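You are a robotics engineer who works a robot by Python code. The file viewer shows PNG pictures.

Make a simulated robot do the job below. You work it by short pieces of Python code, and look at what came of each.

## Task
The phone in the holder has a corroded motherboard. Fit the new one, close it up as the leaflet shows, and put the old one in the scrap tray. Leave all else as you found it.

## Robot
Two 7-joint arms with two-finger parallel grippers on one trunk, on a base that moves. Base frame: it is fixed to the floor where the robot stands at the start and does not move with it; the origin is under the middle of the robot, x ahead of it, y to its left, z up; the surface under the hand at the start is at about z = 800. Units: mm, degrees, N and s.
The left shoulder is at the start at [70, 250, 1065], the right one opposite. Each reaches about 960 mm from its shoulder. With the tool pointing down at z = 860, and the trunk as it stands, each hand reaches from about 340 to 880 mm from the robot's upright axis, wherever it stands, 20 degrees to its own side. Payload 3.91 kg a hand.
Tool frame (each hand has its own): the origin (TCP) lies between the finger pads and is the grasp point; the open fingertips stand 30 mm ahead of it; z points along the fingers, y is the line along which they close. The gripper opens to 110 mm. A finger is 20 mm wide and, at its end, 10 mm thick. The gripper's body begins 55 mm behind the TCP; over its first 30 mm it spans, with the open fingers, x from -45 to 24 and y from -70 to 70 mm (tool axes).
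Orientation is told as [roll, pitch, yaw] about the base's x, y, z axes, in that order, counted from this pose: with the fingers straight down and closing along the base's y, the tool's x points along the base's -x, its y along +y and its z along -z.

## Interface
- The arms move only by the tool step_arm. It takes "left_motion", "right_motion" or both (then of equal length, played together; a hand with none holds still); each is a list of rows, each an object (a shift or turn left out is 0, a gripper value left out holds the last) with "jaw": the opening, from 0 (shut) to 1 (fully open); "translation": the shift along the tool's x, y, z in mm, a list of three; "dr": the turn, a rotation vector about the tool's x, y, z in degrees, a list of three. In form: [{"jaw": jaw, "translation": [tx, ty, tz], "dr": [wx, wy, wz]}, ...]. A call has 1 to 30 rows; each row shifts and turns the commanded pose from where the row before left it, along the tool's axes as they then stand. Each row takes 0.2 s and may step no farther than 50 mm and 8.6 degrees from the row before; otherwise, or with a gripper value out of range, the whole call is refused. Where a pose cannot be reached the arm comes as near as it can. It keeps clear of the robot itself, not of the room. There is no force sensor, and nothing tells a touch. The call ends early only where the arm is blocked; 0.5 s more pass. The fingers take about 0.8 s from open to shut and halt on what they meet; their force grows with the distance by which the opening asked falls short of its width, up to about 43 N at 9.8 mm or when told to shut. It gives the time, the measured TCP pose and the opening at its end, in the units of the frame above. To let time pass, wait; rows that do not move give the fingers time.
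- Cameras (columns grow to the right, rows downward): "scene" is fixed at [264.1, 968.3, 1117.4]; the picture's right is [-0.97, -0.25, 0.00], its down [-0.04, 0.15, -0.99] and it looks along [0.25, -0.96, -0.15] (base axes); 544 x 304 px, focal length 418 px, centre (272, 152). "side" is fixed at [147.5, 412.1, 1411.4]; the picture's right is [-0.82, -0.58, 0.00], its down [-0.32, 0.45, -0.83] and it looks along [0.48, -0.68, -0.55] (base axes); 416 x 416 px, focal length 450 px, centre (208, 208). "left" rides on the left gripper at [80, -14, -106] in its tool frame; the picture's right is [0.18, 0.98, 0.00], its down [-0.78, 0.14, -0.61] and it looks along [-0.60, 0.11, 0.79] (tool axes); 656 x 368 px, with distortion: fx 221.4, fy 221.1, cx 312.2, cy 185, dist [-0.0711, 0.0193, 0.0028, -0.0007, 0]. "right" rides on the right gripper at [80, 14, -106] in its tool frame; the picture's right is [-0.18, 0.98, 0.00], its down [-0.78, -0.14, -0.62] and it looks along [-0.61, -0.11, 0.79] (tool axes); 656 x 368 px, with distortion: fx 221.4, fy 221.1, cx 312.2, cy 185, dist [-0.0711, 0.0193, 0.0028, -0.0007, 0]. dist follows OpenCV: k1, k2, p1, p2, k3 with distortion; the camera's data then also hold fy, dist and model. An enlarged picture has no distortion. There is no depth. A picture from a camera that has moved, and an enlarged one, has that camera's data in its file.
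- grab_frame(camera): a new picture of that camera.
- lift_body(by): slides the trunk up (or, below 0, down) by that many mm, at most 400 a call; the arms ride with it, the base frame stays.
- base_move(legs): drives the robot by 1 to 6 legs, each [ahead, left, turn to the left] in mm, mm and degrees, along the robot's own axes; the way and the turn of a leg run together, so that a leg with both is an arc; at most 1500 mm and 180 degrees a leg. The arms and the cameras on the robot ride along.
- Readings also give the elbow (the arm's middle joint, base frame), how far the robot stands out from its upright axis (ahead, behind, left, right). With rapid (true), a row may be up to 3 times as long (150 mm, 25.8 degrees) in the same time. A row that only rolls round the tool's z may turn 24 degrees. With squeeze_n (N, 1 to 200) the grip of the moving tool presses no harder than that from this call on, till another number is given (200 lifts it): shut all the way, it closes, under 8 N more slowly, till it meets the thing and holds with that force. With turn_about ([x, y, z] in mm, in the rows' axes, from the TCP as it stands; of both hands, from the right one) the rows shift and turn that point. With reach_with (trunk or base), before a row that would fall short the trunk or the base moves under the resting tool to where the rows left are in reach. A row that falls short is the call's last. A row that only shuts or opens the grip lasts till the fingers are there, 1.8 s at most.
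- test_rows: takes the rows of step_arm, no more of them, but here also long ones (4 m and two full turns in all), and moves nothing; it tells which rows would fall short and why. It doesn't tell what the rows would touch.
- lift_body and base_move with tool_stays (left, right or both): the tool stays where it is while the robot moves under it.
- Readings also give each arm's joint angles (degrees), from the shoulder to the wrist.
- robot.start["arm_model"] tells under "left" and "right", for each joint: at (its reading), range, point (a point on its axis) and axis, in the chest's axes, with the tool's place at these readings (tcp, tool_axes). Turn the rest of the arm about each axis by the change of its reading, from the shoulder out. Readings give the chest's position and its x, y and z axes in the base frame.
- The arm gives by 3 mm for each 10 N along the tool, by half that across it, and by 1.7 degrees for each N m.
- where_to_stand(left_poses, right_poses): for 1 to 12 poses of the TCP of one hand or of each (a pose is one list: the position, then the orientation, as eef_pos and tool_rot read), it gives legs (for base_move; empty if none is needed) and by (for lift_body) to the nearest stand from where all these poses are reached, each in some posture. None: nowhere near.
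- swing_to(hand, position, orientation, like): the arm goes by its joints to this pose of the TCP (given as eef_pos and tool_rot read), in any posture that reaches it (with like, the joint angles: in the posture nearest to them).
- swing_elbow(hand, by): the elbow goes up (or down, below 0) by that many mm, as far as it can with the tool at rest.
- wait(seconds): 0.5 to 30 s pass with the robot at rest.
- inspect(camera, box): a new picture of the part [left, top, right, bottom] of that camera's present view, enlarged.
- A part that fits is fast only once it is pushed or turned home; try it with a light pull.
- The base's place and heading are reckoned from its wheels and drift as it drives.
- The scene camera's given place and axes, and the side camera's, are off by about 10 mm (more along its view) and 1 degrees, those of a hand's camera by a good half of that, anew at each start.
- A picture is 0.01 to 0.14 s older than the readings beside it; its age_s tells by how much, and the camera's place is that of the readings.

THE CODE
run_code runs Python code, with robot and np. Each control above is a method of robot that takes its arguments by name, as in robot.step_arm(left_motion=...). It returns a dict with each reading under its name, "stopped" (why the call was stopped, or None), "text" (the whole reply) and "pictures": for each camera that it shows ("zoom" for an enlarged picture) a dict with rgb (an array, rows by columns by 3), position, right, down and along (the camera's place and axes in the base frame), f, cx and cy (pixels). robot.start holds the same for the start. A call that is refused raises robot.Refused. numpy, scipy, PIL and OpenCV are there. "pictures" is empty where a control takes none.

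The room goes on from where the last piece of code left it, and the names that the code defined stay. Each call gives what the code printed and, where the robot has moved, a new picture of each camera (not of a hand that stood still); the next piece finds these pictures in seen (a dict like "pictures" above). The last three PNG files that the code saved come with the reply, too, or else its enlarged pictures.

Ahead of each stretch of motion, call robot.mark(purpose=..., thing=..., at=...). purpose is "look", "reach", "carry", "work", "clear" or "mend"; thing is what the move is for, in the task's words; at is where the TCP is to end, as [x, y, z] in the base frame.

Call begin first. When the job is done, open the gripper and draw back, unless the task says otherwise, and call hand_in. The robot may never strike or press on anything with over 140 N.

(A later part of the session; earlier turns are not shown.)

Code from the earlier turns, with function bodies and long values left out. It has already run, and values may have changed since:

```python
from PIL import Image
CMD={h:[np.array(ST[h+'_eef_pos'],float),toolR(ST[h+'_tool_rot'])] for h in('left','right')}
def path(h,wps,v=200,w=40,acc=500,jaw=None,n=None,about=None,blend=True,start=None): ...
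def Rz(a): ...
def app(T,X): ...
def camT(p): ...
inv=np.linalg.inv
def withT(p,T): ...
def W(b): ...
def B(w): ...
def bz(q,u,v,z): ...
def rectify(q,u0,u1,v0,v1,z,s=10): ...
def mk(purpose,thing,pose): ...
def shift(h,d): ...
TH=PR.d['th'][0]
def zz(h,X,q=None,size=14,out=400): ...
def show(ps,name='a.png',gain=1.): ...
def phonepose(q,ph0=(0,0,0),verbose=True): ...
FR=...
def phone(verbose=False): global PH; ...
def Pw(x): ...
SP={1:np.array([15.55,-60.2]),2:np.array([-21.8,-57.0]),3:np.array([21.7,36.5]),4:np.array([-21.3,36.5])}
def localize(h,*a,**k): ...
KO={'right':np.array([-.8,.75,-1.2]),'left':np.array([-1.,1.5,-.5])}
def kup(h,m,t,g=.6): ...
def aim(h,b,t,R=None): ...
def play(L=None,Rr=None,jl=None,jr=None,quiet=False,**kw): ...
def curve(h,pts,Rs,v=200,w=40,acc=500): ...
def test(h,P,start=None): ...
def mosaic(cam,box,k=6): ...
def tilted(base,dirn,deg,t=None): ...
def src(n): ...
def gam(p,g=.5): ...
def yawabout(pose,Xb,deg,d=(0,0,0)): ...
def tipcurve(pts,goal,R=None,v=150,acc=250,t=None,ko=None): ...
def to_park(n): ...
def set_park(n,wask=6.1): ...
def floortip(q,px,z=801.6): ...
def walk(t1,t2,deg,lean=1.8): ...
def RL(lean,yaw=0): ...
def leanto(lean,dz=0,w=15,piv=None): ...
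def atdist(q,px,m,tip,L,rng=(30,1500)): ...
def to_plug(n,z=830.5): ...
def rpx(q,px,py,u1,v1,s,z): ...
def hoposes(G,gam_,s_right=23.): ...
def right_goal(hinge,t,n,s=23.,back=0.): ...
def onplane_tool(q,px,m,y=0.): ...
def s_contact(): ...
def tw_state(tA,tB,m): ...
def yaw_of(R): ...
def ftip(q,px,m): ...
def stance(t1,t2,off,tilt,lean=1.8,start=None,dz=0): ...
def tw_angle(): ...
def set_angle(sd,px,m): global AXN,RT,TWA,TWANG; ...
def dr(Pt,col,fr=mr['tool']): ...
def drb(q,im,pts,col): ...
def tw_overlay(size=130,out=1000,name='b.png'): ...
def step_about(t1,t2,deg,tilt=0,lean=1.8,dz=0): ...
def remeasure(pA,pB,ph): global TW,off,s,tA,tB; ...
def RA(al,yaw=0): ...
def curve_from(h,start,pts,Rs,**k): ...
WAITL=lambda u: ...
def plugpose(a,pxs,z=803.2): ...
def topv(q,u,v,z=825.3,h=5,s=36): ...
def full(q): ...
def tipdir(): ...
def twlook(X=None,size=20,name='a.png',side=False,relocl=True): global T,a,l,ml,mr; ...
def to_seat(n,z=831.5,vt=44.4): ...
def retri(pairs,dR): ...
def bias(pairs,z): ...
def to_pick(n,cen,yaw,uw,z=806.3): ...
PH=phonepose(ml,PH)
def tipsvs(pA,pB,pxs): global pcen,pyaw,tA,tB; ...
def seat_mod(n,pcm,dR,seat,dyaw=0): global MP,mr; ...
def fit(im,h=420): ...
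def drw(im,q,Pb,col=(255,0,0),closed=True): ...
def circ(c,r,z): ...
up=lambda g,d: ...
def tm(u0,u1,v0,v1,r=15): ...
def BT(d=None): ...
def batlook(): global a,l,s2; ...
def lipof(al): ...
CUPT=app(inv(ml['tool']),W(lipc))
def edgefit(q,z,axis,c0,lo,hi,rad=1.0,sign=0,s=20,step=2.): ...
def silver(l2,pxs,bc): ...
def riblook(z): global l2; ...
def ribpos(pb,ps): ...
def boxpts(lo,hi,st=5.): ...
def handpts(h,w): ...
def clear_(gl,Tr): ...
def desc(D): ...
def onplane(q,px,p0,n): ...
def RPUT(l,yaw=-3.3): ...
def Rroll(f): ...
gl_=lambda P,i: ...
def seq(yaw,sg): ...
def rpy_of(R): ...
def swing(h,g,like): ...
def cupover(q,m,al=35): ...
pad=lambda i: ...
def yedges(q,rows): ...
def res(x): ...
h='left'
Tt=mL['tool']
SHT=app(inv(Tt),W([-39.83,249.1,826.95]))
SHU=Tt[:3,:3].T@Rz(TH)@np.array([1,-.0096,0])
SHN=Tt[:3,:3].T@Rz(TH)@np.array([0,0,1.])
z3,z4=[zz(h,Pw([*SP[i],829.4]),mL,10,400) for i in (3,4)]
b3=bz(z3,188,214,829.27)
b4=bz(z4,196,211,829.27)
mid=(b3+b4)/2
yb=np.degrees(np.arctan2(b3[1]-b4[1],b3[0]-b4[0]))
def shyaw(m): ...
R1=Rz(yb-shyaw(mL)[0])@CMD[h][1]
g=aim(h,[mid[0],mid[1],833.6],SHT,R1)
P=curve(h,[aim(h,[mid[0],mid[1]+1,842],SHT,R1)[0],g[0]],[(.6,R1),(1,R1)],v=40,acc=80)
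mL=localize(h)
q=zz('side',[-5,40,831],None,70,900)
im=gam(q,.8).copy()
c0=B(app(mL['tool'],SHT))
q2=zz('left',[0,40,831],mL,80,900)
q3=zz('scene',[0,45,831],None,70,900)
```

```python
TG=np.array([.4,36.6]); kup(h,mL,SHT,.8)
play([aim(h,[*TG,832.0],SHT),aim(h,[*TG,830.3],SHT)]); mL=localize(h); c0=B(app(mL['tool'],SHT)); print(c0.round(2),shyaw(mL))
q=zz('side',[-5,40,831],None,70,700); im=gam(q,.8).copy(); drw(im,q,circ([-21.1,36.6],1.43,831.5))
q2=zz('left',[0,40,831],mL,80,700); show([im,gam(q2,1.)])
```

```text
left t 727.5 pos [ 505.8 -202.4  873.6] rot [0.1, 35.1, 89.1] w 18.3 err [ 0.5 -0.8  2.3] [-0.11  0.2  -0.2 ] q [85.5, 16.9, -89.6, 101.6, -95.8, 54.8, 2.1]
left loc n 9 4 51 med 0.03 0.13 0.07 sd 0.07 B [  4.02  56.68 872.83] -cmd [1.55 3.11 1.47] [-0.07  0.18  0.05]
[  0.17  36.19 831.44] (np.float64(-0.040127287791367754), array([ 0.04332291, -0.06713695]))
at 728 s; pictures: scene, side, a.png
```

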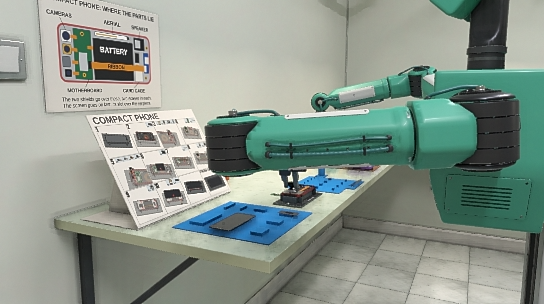

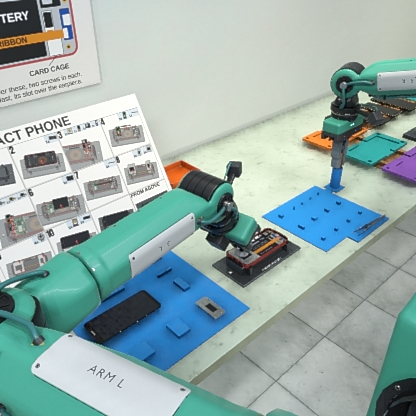

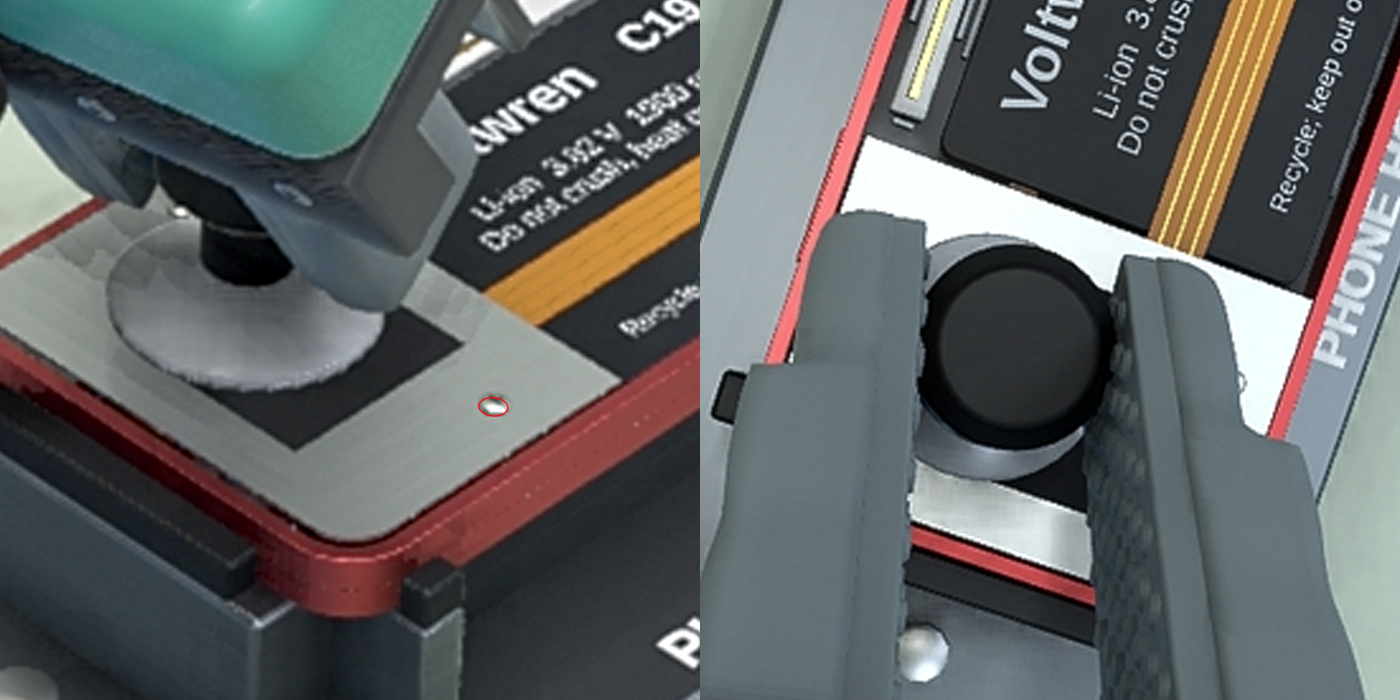

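```python
print(FR)
g=shift(h,[.2,.45,-.4]); g2=shift(h,[.2,.45,-2.0])
play([g,g2]); mL=localize(h); c0=B(app(mL['tool'],SHT)); print(c0.round(2),shyaw(mL))
q=zz('side',[-5,40,831],None,70,700); im=gam(q,.8).copy(); drw(im,q,circ([-21.1,36.6],1.43,831.5))
q2=zz('left',[0,40,831],mL,80,700); show([im,gam(q2,1.)])
show([gam(zz('side',[-21.1,36.6,831],None,12,400),1),gam(zz('scene',[-21.1,36.6,831],None,16,400),1),gam(zz('left',[-21.1,36.6,831],mL,12,400),1.5)],'b.png')
```

```text
{'a': np.float64(29.770439674573968), 'b': np.float64(66.30268301177951), 'w': np.float64(2.2747410727567314), 'z': np.float64(830.6435589202358)}
left t 728.4 pos [ 504.6 -201.   872.8] rot [0.1, 35.3, 89.1] w 18.3 err [-1.   0.2  3.5] [-0.31  0.2  -0.2 ] q [85.3, 17.1, -89.7, 101.8, -96.0, 54.6, 2.1]
left loc n 9 4 50 med 0.04 0.39 0.08 sd 0.09 B [  3.46  57.5  871.81] -cmd [0.77 3.45 2.45] [-0.22  0.16  0.04]
[ -0.38  36.9  830.47] (np.float64(-0.05191985392514837), array([0.02317971, 0.08890659]))
at 728 s; pictures: scene, side, a.png, b.png
```

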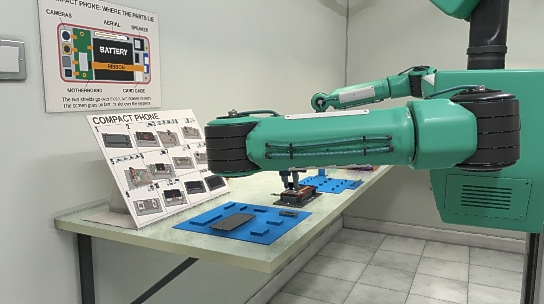

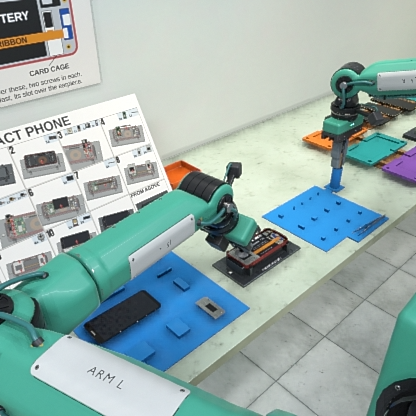

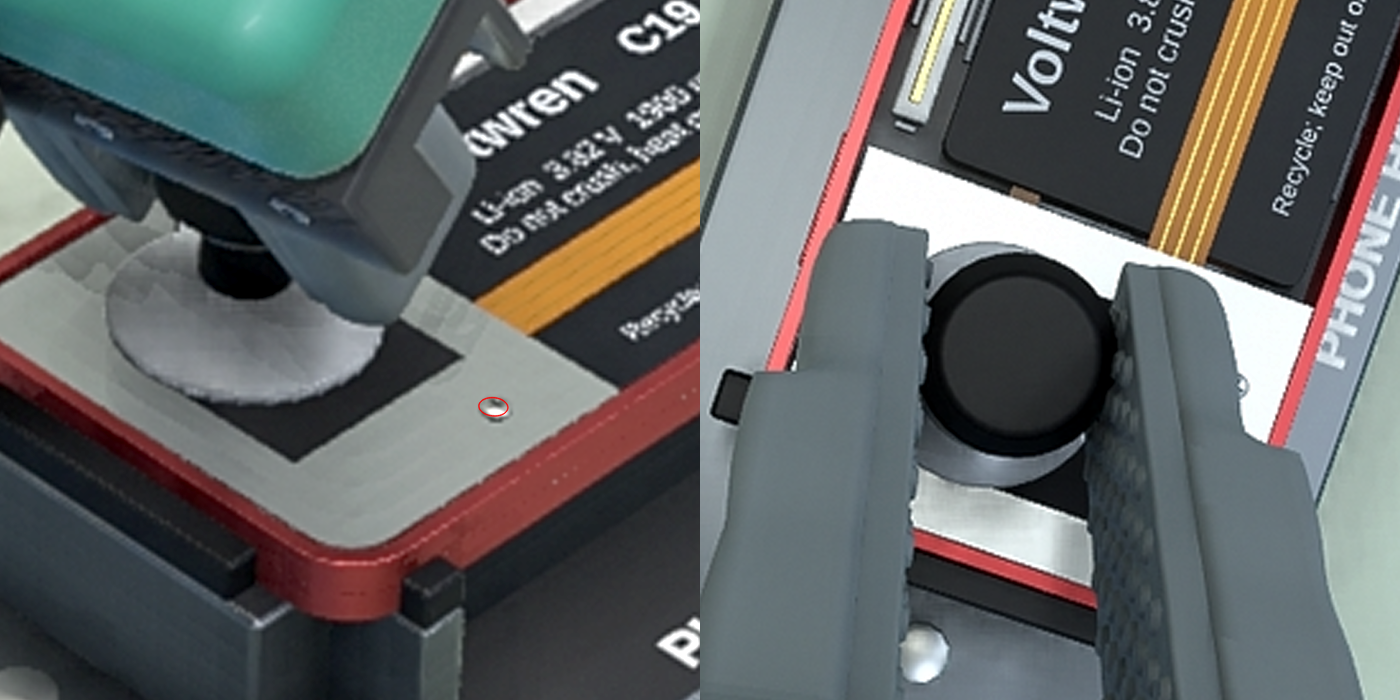

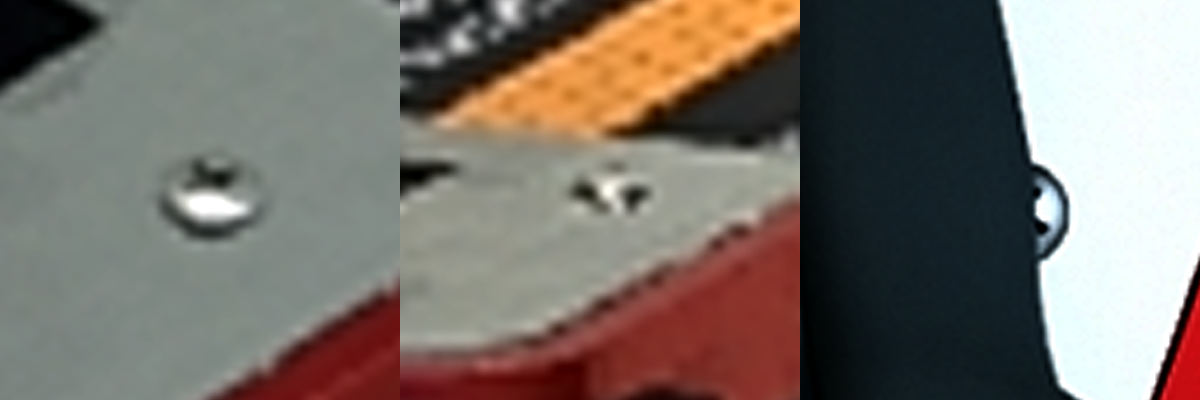

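```python
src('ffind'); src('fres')
mm=mosaic('left',[260,20,400,200],6); mL=localize('left'); mm=withT(mm,camT(mL))
ph=phonepose(mm,PH); print(phone(True))
mL=localize(h); c0=B(app(mL['tool'],SHT)); print(c0.round(2),shyaw(mL))
```

```text
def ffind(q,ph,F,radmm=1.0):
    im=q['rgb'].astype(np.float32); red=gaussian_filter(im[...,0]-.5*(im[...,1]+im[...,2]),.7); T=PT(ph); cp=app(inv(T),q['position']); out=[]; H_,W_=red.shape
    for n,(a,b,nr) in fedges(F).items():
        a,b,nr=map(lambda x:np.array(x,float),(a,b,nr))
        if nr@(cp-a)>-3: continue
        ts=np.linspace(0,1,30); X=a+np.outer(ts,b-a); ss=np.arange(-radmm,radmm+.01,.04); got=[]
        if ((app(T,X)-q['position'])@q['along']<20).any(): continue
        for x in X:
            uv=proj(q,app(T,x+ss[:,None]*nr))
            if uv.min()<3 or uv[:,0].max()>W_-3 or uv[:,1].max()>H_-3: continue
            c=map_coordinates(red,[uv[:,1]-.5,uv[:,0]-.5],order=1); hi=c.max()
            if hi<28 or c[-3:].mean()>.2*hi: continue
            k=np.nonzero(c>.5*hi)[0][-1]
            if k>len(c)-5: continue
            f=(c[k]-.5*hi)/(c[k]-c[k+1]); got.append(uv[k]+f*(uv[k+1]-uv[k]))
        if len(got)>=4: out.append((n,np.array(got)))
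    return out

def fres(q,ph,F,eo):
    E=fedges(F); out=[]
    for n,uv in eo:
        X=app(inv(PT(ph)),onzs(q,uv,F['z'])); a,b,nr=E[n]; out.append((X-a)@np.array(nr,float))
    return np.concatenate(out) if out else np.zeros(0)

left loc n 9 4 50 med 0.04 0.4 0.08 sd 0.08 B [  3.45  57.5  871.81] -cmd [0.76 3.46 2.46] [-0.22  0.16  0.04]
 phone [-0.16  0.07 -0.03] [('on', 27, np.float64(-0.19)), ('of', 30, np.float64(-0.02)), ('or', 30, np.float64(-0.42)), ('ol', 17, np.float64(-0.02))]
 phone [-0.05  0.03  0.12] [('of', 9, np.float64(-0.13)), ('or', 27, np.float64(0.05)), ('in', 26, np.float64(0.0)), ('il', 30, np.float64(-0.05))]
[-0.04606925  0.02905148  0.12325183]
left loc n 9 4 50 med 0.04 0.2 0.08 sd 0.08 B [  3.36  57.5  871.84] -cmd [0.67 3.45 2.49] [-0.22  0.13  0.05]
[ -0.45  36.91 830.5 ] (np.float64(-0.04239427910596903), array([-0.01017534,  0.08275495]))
at 728 s; pictures: 10866_zoom.png, 10867_zoom.png, 10868_zoom.png
```

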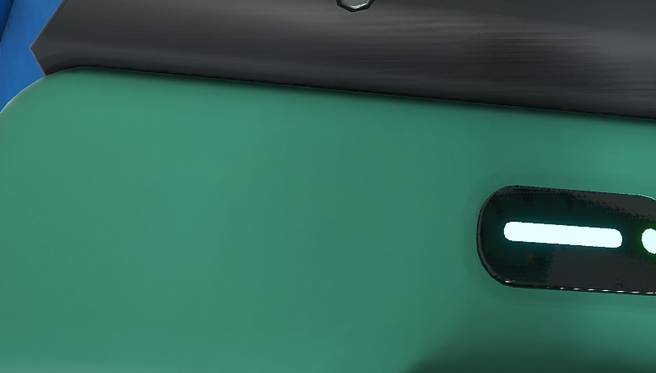

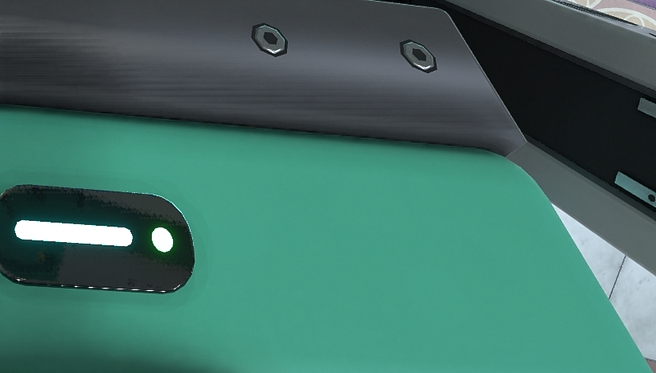

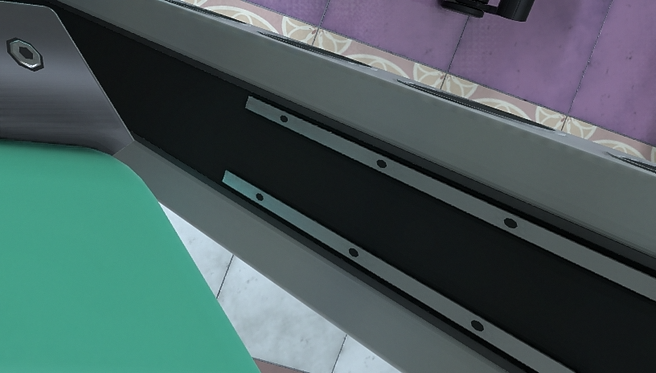

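```python
g=shift(h,[.4,-.1,-2.2]); play([g]); mL=localize(h); c0=B(app(mL['tool'],SHT)); print(c0.round(2),shyaw(mL)); phone(True)
q=zz('side',[-5,40,831],None,70,700); im=gam(q,.8).copy(); drw(im,q,circ(Pw([*SP[4],830])[:2],1.43,831.5))
q2=zz('left',[0,40,831],mL,80,700); show([im,gam(q2,1.)])
show([gam(zz('side',[-21.1,36.6,831],None,12,400),1),gam(zz('scene',[-21.1,36.6,831],None,16,400),1),gam(zz('left',[-21.1,36.6,831],mL,12,400),1.5)],'b.png')
```

```text
left t 729.0 pos [ 505.3 -201.4  871.3] rot [-0.1, 35.4, 88.9] w 18.3 err [-0.7  0.   4.2] [-0.41  0.04 -0.28] q [85.1, 17.2, -89.7, 101.8, -96.2, 54.4, 2.0]
left loc n 9 4 50 med 0.04 0.2 0.08 sd 0.08 B [  3.57  57.53 871.18] -cmd [0.45 3.59 4.02] [-0.4   0.01  0.02]
[ -0.16  36.8  829.9 ] (np.float64(-0.07673610660428902), array([-0.12878008,  0.2667749 ]))
 phone [-0.06  0.06  0.23] [('of', 8, np.float64(-0.18)), ('or', 25, np.float64(0.06)), ('in', 26, np.float64(0.0)), ('il', 30, np.float64(-0.1))]
at 729 s; pictures: scene, side, a.png, b.png
```

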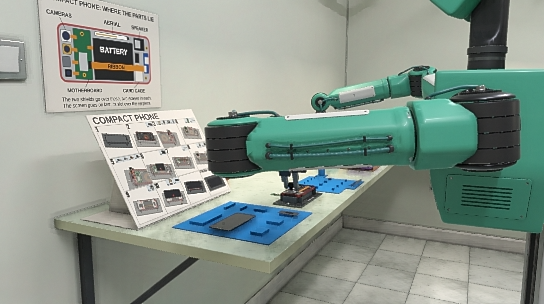

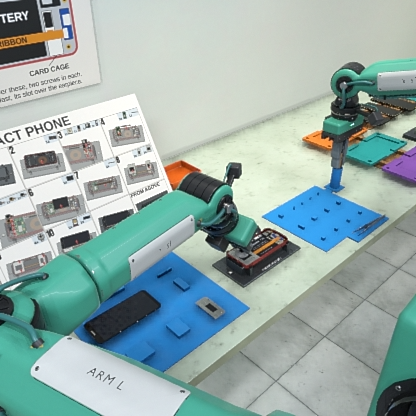

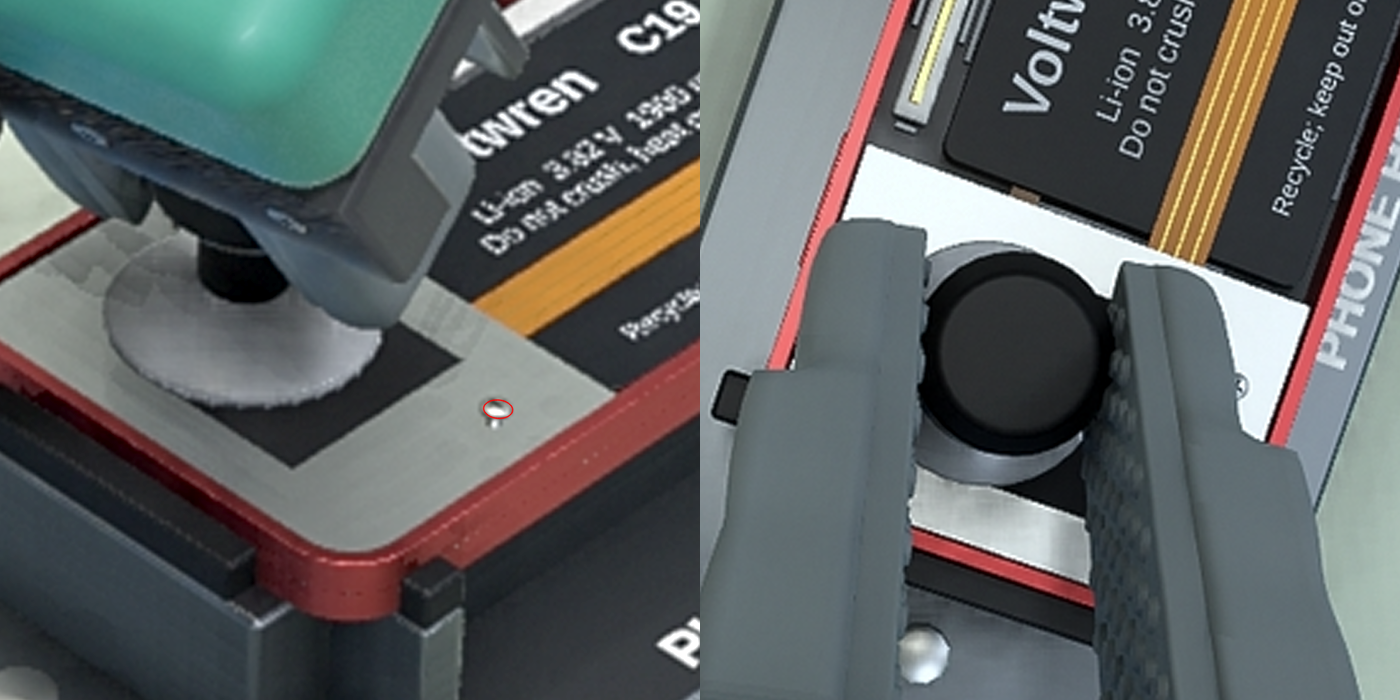

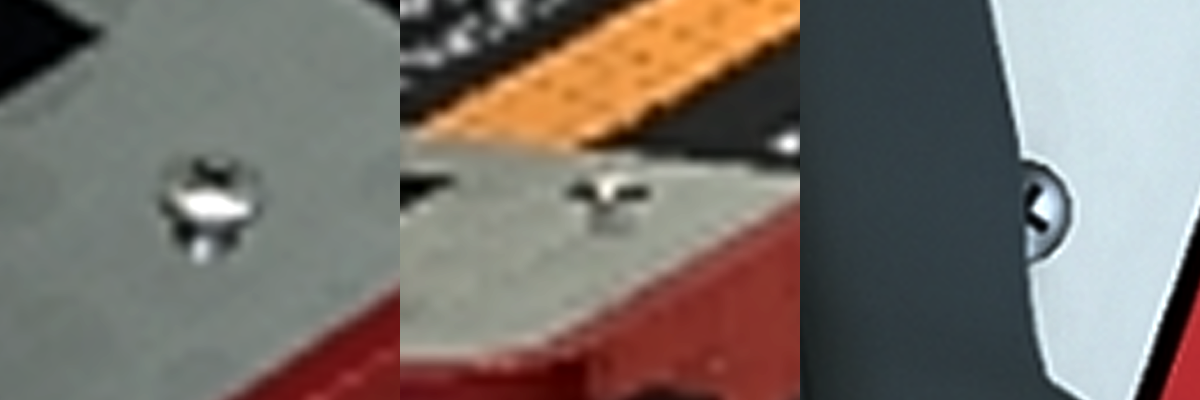

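```python
RSH=CMD[h][1].copy(); dirn=(Rz(-TH)@RSH[:,1])[:2]; dirn/=np.linalg.norm(dirn); print(dirn)
base=shift(h,[0,0,-4.3]); g,ab=tilted(base,dirn,16)
P=path(h,[base],v=20)+path(h,[g],w=12,about=ab,start=base)
if test(h,P):
    mk('work','suction cup',g); play(P)
    mL=localize(h); print(B(app(mL['tool'],CUPT)).round(2),B(app(mL['tool'],ab)).round(2))
    show([gam(zz('side',[0,40,835],None,75,700),.8),gam(zz('scene',[0,45,835],None,75,700),.8)])
```

```text
[-0.98269448 -0.1852338 ]
every row is in reach
left t 731.4 pos [ 494.  -202.4  872.7] rot [-19.4, 34.0, 78.0] w 18.3 err [-0.1 -1.1  7.6] [-0.56  0.15 -0.24] q [88.6, 16.6, -94.2, 109.5, -116.6, 54.2, 13.6]
left loc n 6 3 73 med 0.05 0.18 0.05 sd 0.07 B [ -7.09  54.94 871.9 ] -cmd [1.5  3.25 6.79] [-0.51 -0.    0.16]
[  6.76  43.24 832.33] [ -6.46  40.68 828.49]
at 731 s; pictures: scene, left, side, a.png
```

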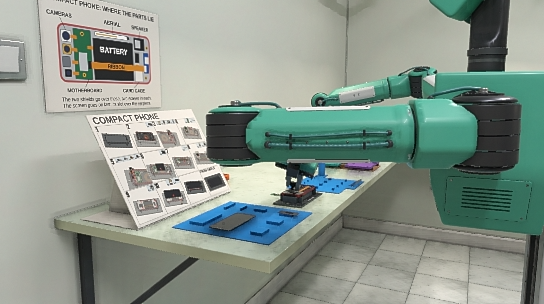

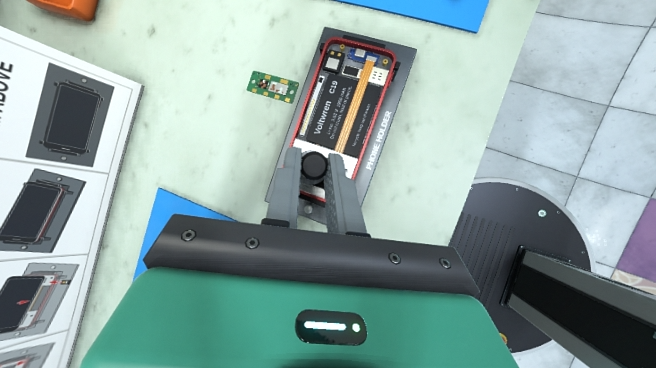

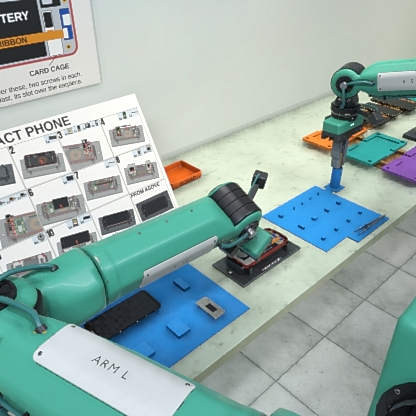

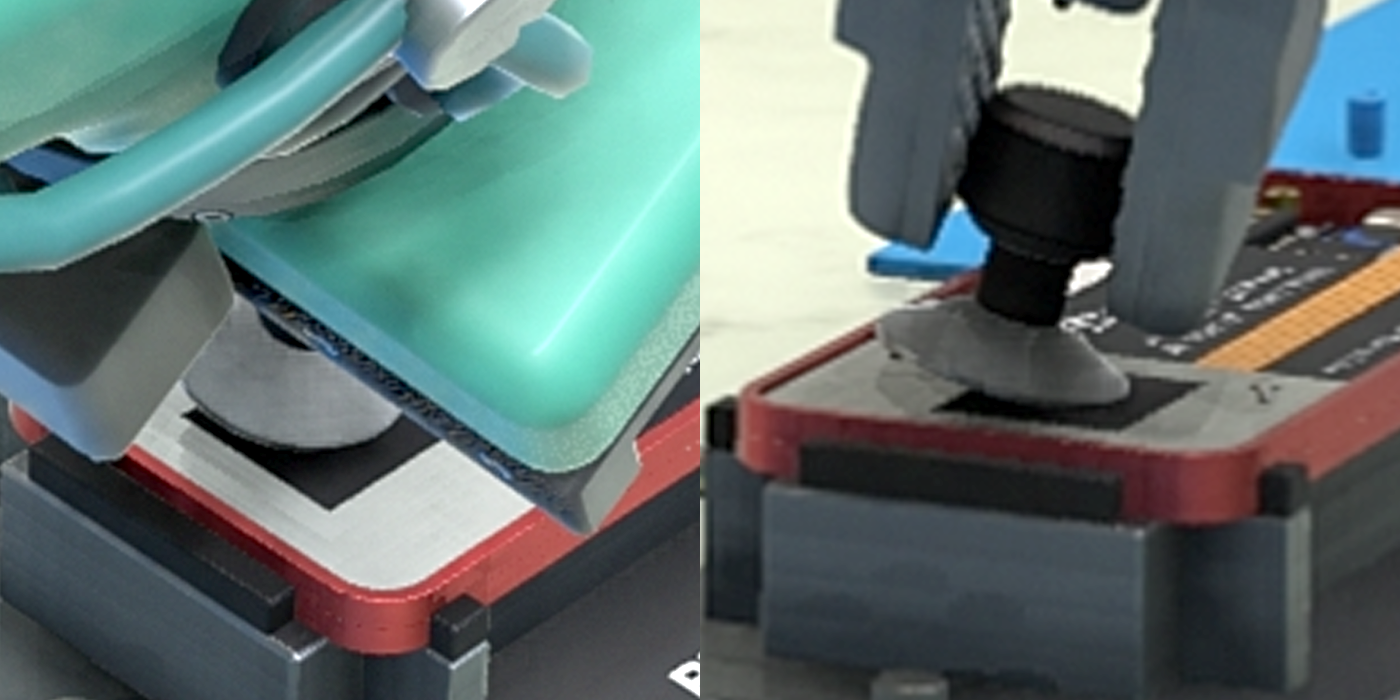

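```python
g=shift(h,[0,0,24]); mk('clear','big shield',g); play(path(h,[g],v=25,acc=50))
mL=localize(h); print(B(app(mL['tool'],CUPT)).round(2))
show([gam(zz('side',[0,40,835],None,75,700),.8),gam(zz('scene',[0,45,840],None,75,700),.8)])
q=zz('left',[0,40,835],mL,80,800); Image.fromarray(cupover(q,mL)).save('b.png')
```

```text
left t 733.6 pos [ 495.1 -201.7  889.1] rot [-19.1, 33.2, 78.3] w 18.3 err [ 1.  -0.4  0. ] [ 0.27  0.23 -0.1 ] q [90.2, 16.4, -92.9, 109.5, -113.9, 55.9, 12.9]
left loc n 7 4 76 med 0.07 0.17 0.08 sd 0.07 B [ -6.45  54.67 889.75] -cmd [2.12 2.96 0.63] [0.1  0.32 0.2 ]
[  7.19  43.4  849.98]
at 734 s; pictures: scene, left, side, a.png, b.png
```

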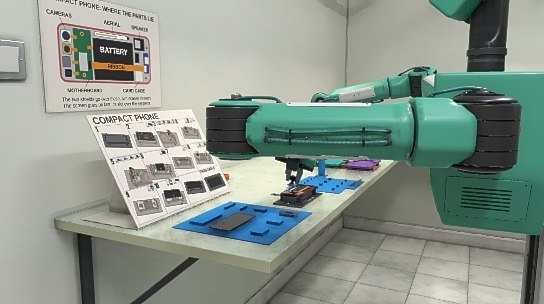

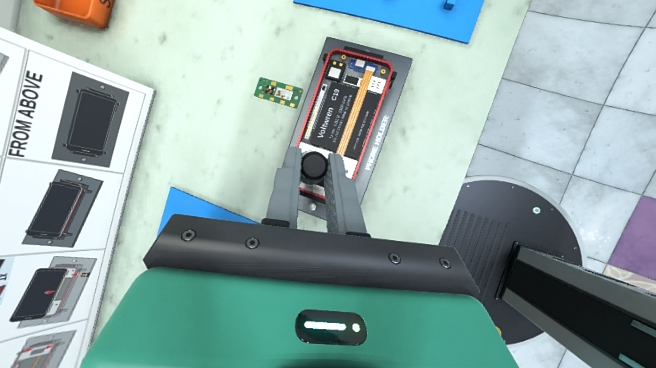

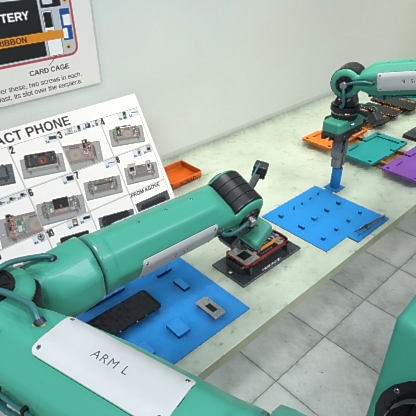

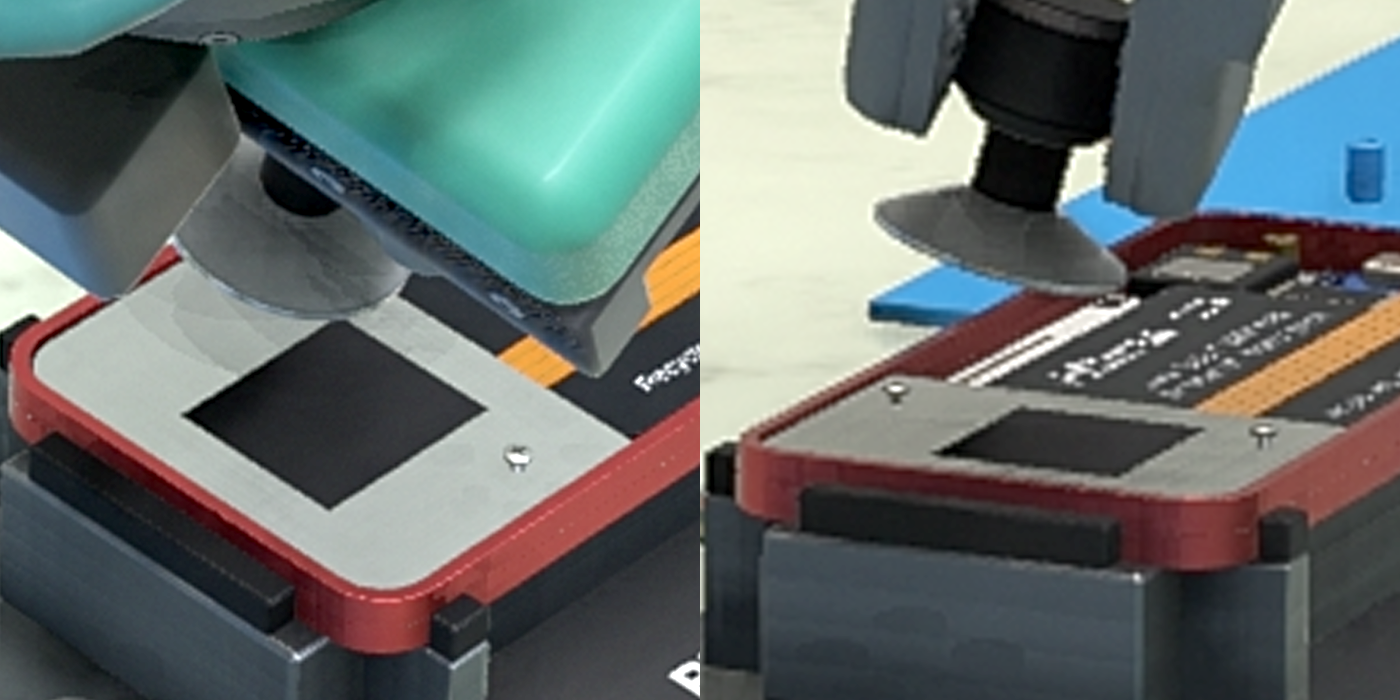

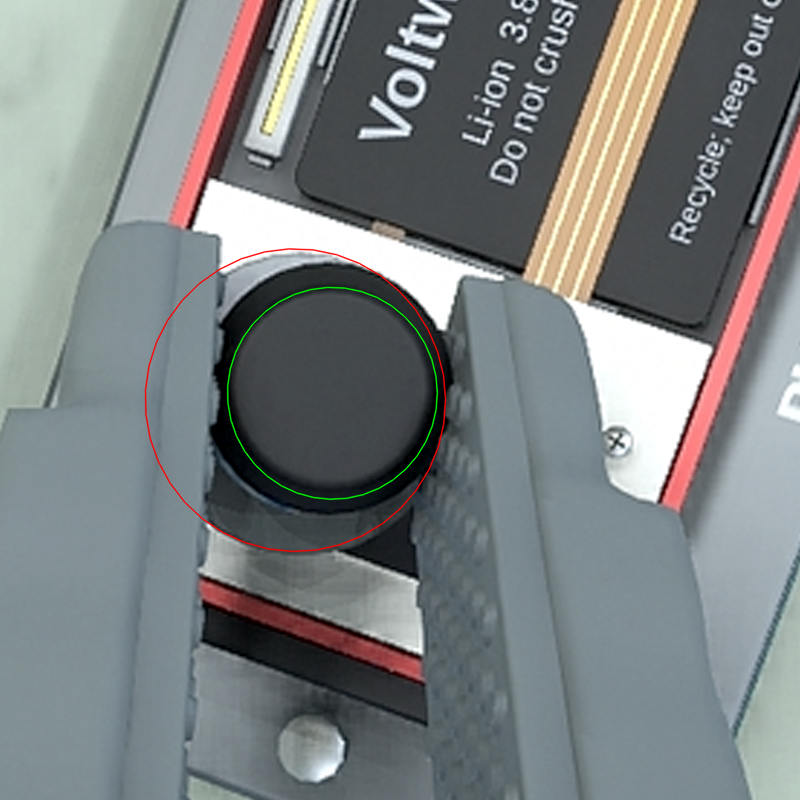

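```python
def cupfit_view(cam,m,size=45):
    c=B(app(m['tool'],CUPT)); q=zz(cam,c+[0,0,10],m if cam=='left' else None,size,600); return q
qs=[cupfit_view('scene',mL,55),cupfit_view('side',mL,55)]
show([cupover(q,mL) for q in qs],'a.png')
q=zz('side',[-45,180,810],None,75,900); Image.fromarray(gam(q,.9)).save('b.png'); qsm=q
r_=rectify(q,-80,-10,155,200,809.9,14); Image.fromarray(r_).save('c.png')
```

```text
at 734 s; pictures: a.png, b.png, c.png
```

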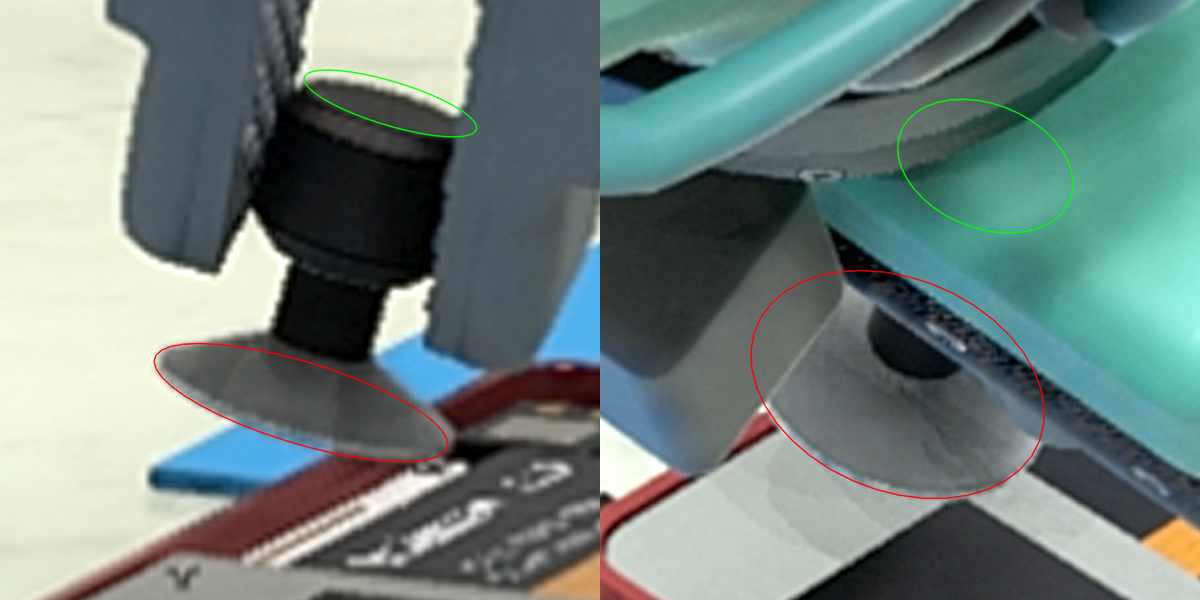

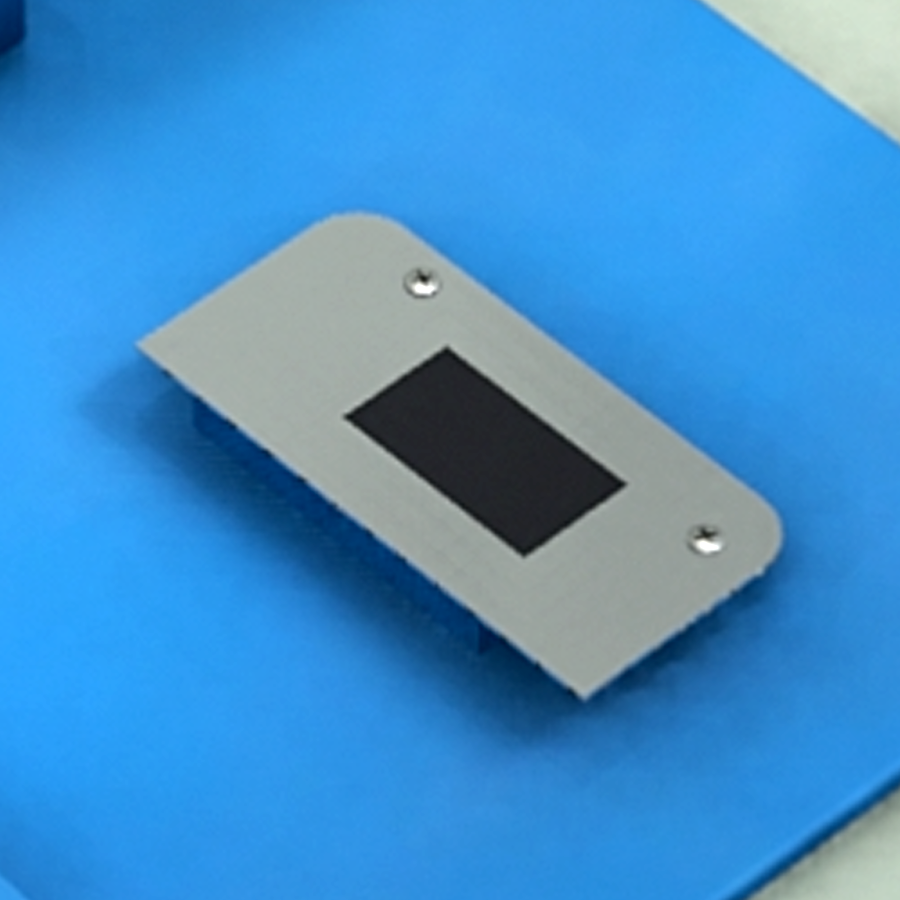

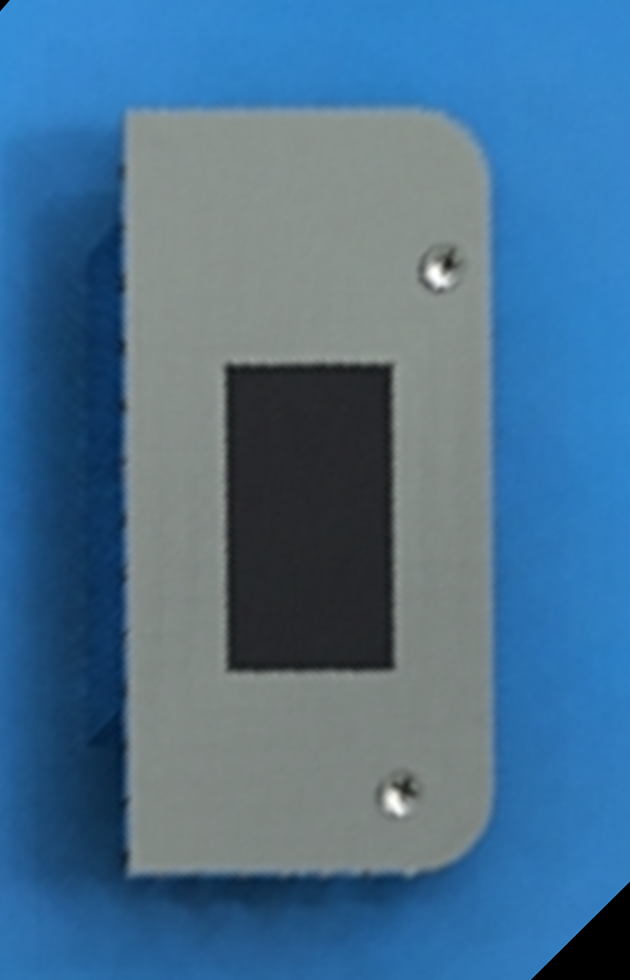

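```python
KO[h]=np.array([0.3,3.1,0.6]); R2=RSH.copy()
g=aim(h,[-41,179.8,815.5],CUPT,R2)
P=curve(h,[aim(h,[-10,100,858],CUPT,R2)[0],aim(h,[-41,179.8,846],CUPT,R2)[0],g[0]],[(.7,R2),(1,R2)],v=130,acc=250,w=25)
print(len(P),[B(p+R@CUPT).round(0).tolist() for p,R in P])
if test(h,P):
    mk('reach','small shield',g); play(P); mL=localize(h); print(B(app(mL['tool'],CUPT)).round(2),shyaw(mL))
    q=zz('left',[-43,179,812],mL,75,700); show([cupover(q,mL),cupover(zz('scene',[-43,179,820],None,60,700),mL)])
```

```text
10 [[5.0, 44.0, 850.0], [2.0, 56.0, 852.0], [-1.0, 77.0, 854.0], [-8.0, 100.0, 855.0], [-17.0, 122.0, 854.0], [-27.0, 143.0, 850.0], [-37.0, 165.0, 847.0], [-41.0, 176.0, 832.0], [-41.0, 177.0, 819.0], [-41.0, 177.0, 815.0]]
every row is in reach
left t 735.9 pos [486.5 -59.9 857.6] rot [-0.2, 34.9, 89.2] w 18.3 err [-0.4 -1.4  1.5] [ 0.09 -0.05  0.07] q [84.6, 37.9, -91.7, 118.8, -95.4, 52.7, -1.9]
left loc n 11 1 13 med 0.03 0.13 0.07 sd 0.04 B [-42.89 192.41 857.3 ] -cmd [1.01 2.22 1.11] [0.14 0.02 0.42]
[-40.17 179.04 815.97] (np.float64(0.3296791921482334), array([-0.11727219, -0.27377292]))
at 736 s; pictures: scene, left, side, a.png
```

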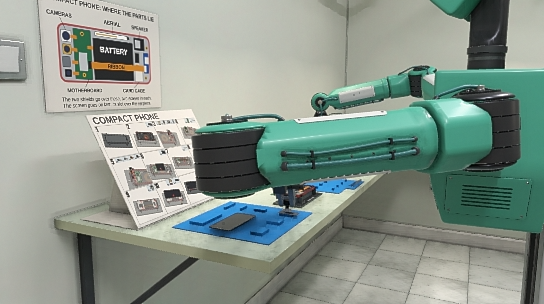

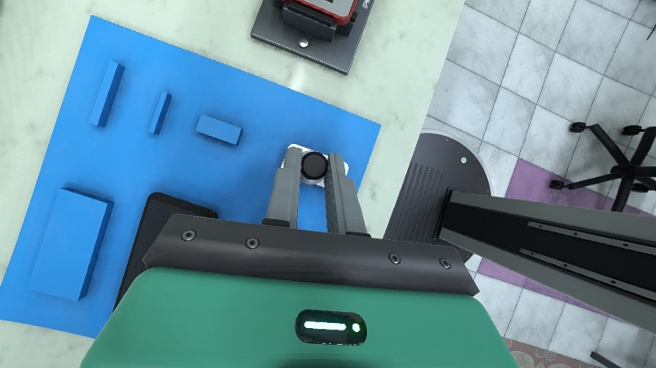

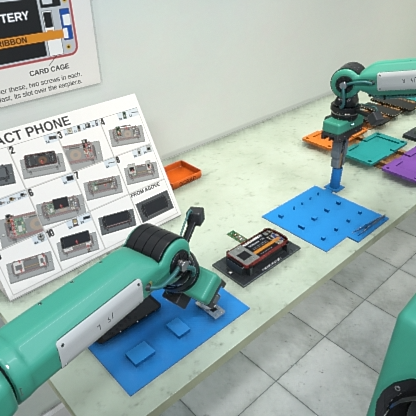

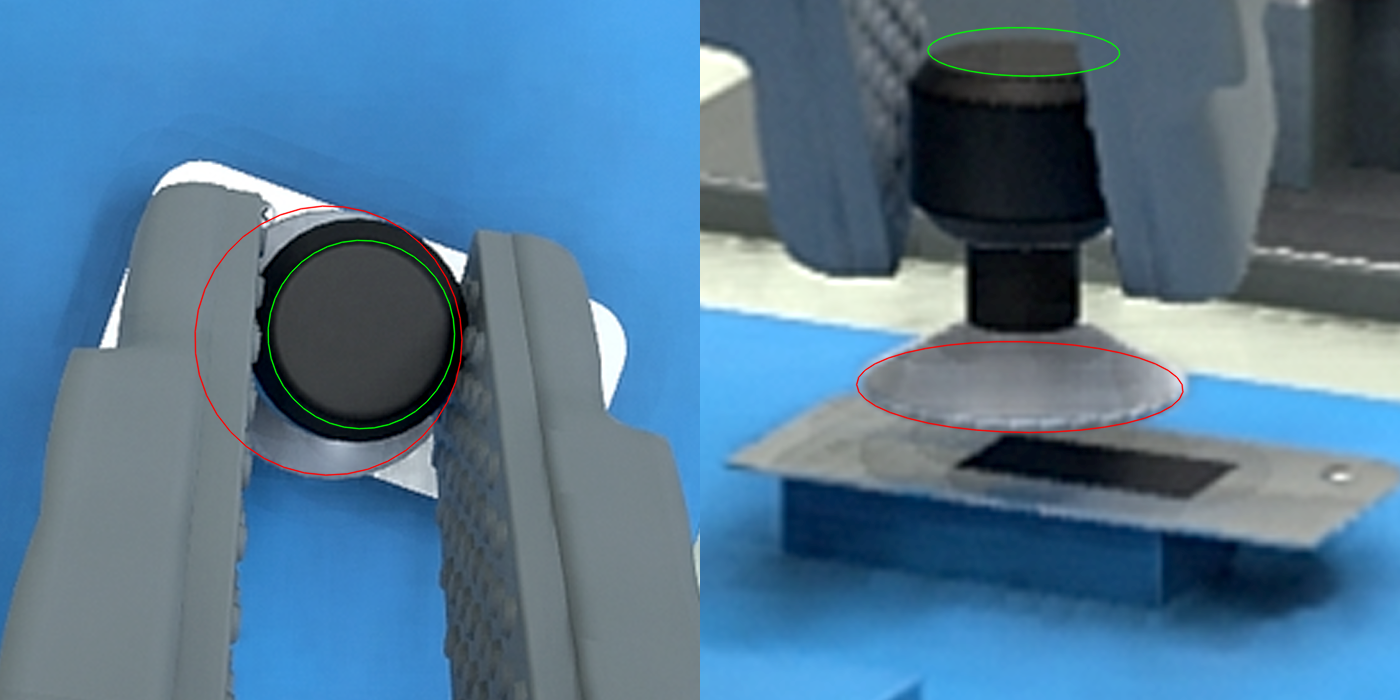

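```python
kup(h,mL,CUPT,.85); xy=[-41.6,179.6]
P=[aim(h,[*xy,812.5],CUPT)]+path(h,[aim(h,[*xy,809.9-5.8],CUPT)],v=14,start=aim(h,[*xy,812.5],CUPT))
mk('work','small shield',P[-1]); play(P+[P[-1]]); mL=localize(h); print(B(app(mL['tool'],CUPT)).round(2),shyaw(mL))
q=zz('left',[-43,179,812],mL,75,700); show([cupover(q,mL),gam(zz('scene',[-43,179,820],None,60,700),.8)])
```

```text
left t 737.2 pos [485.9 -58.5 851.7] rot [-0.3, 35.6, 89.1] w 18.3 err [ 0.2 -0.6  7.4] [-0.61 -0.12  0.03] q [83.6, 38.4, -91.9, 119.1, -96.5, 51.6, -2.2]
left loc n 11 1 11 med 0.03 0.15 0.08 sd 0.04 B [-44.72 193.08 851.04] -cmd [0.46 2.46 6.66] [-0.53 -0.3   0.34]
[-41.79 179.22 809.89] (np.float64(0.2500561713602176), array([-0.43617369,  0.39523572]))
at 737 s; pictures: scene, left, side, a.png
```

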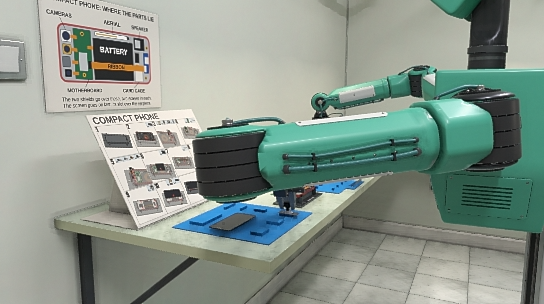

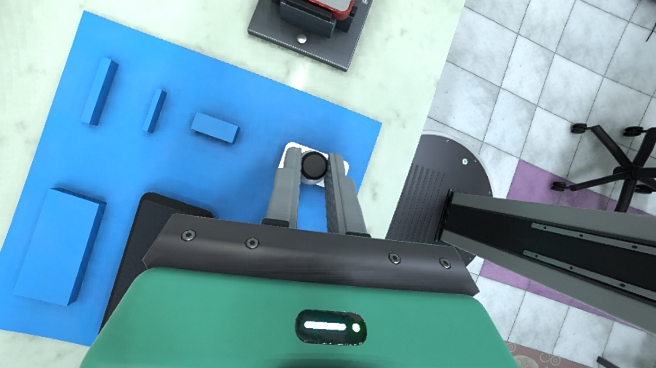

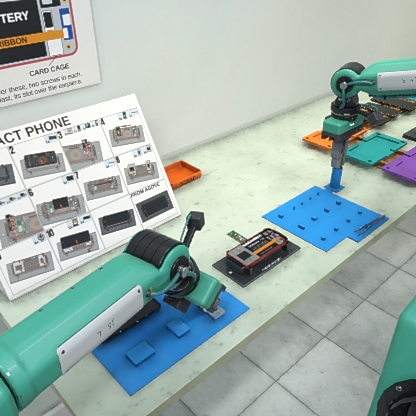

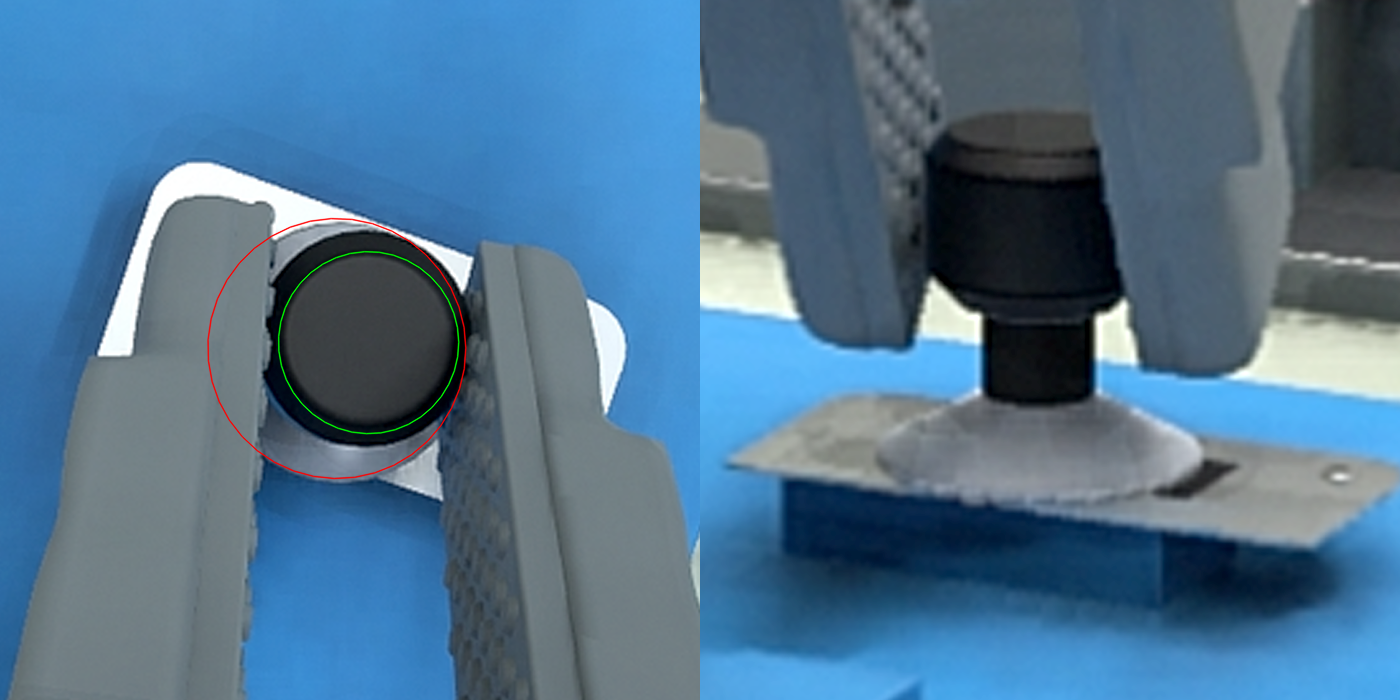

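```python
mP=mL
g=shift(h,[0,0,30]); mk('carry','small shield',g)
play(path(h,[g],v=30,acc=60))
mL=localize(h); cb=B(app(mL['tool'],CUPT)); print(cb.round(2),shyaw(mL))
q=zz(h,cb+[-3,0,0],mL,70,900); s=zz('side',cb+[-3,0,0],None,70,900); sc=zz('scene',cb+[-3,0,0],None,70,900)
Image.fromarray(gam(q,.9)).save('a.png'); Image.fromarray(gam(s,.9)).save('b.png');Image.fromarray(gam(sc,.9)).save('c.png')
```

```text
left t 739.1 pos [486.1 -57.4 874.9] rot [-0.2, 34.9, 89.2] w 18.3 err [0.3 0.5 0.6] [ 0.09 -0.05  0.07] q [85.8, 38.2, -90.1, 119.4, -93.5, 54.3, -1.8]
left loc n 11 2 19 med 0.03 0.15 0.08 sd 0.05 B [-43.8  193.69 875.84] -cmd [1.35 3.07 1.44] [0.16 0.03 0.41]
[-41.09 180.34 834.51] (np.float64(0.31232859886775116), array([-0.11181013, -0.29315119]))
at 739 s; pictures: scene, left, side, a.png, b.png, c.png
```

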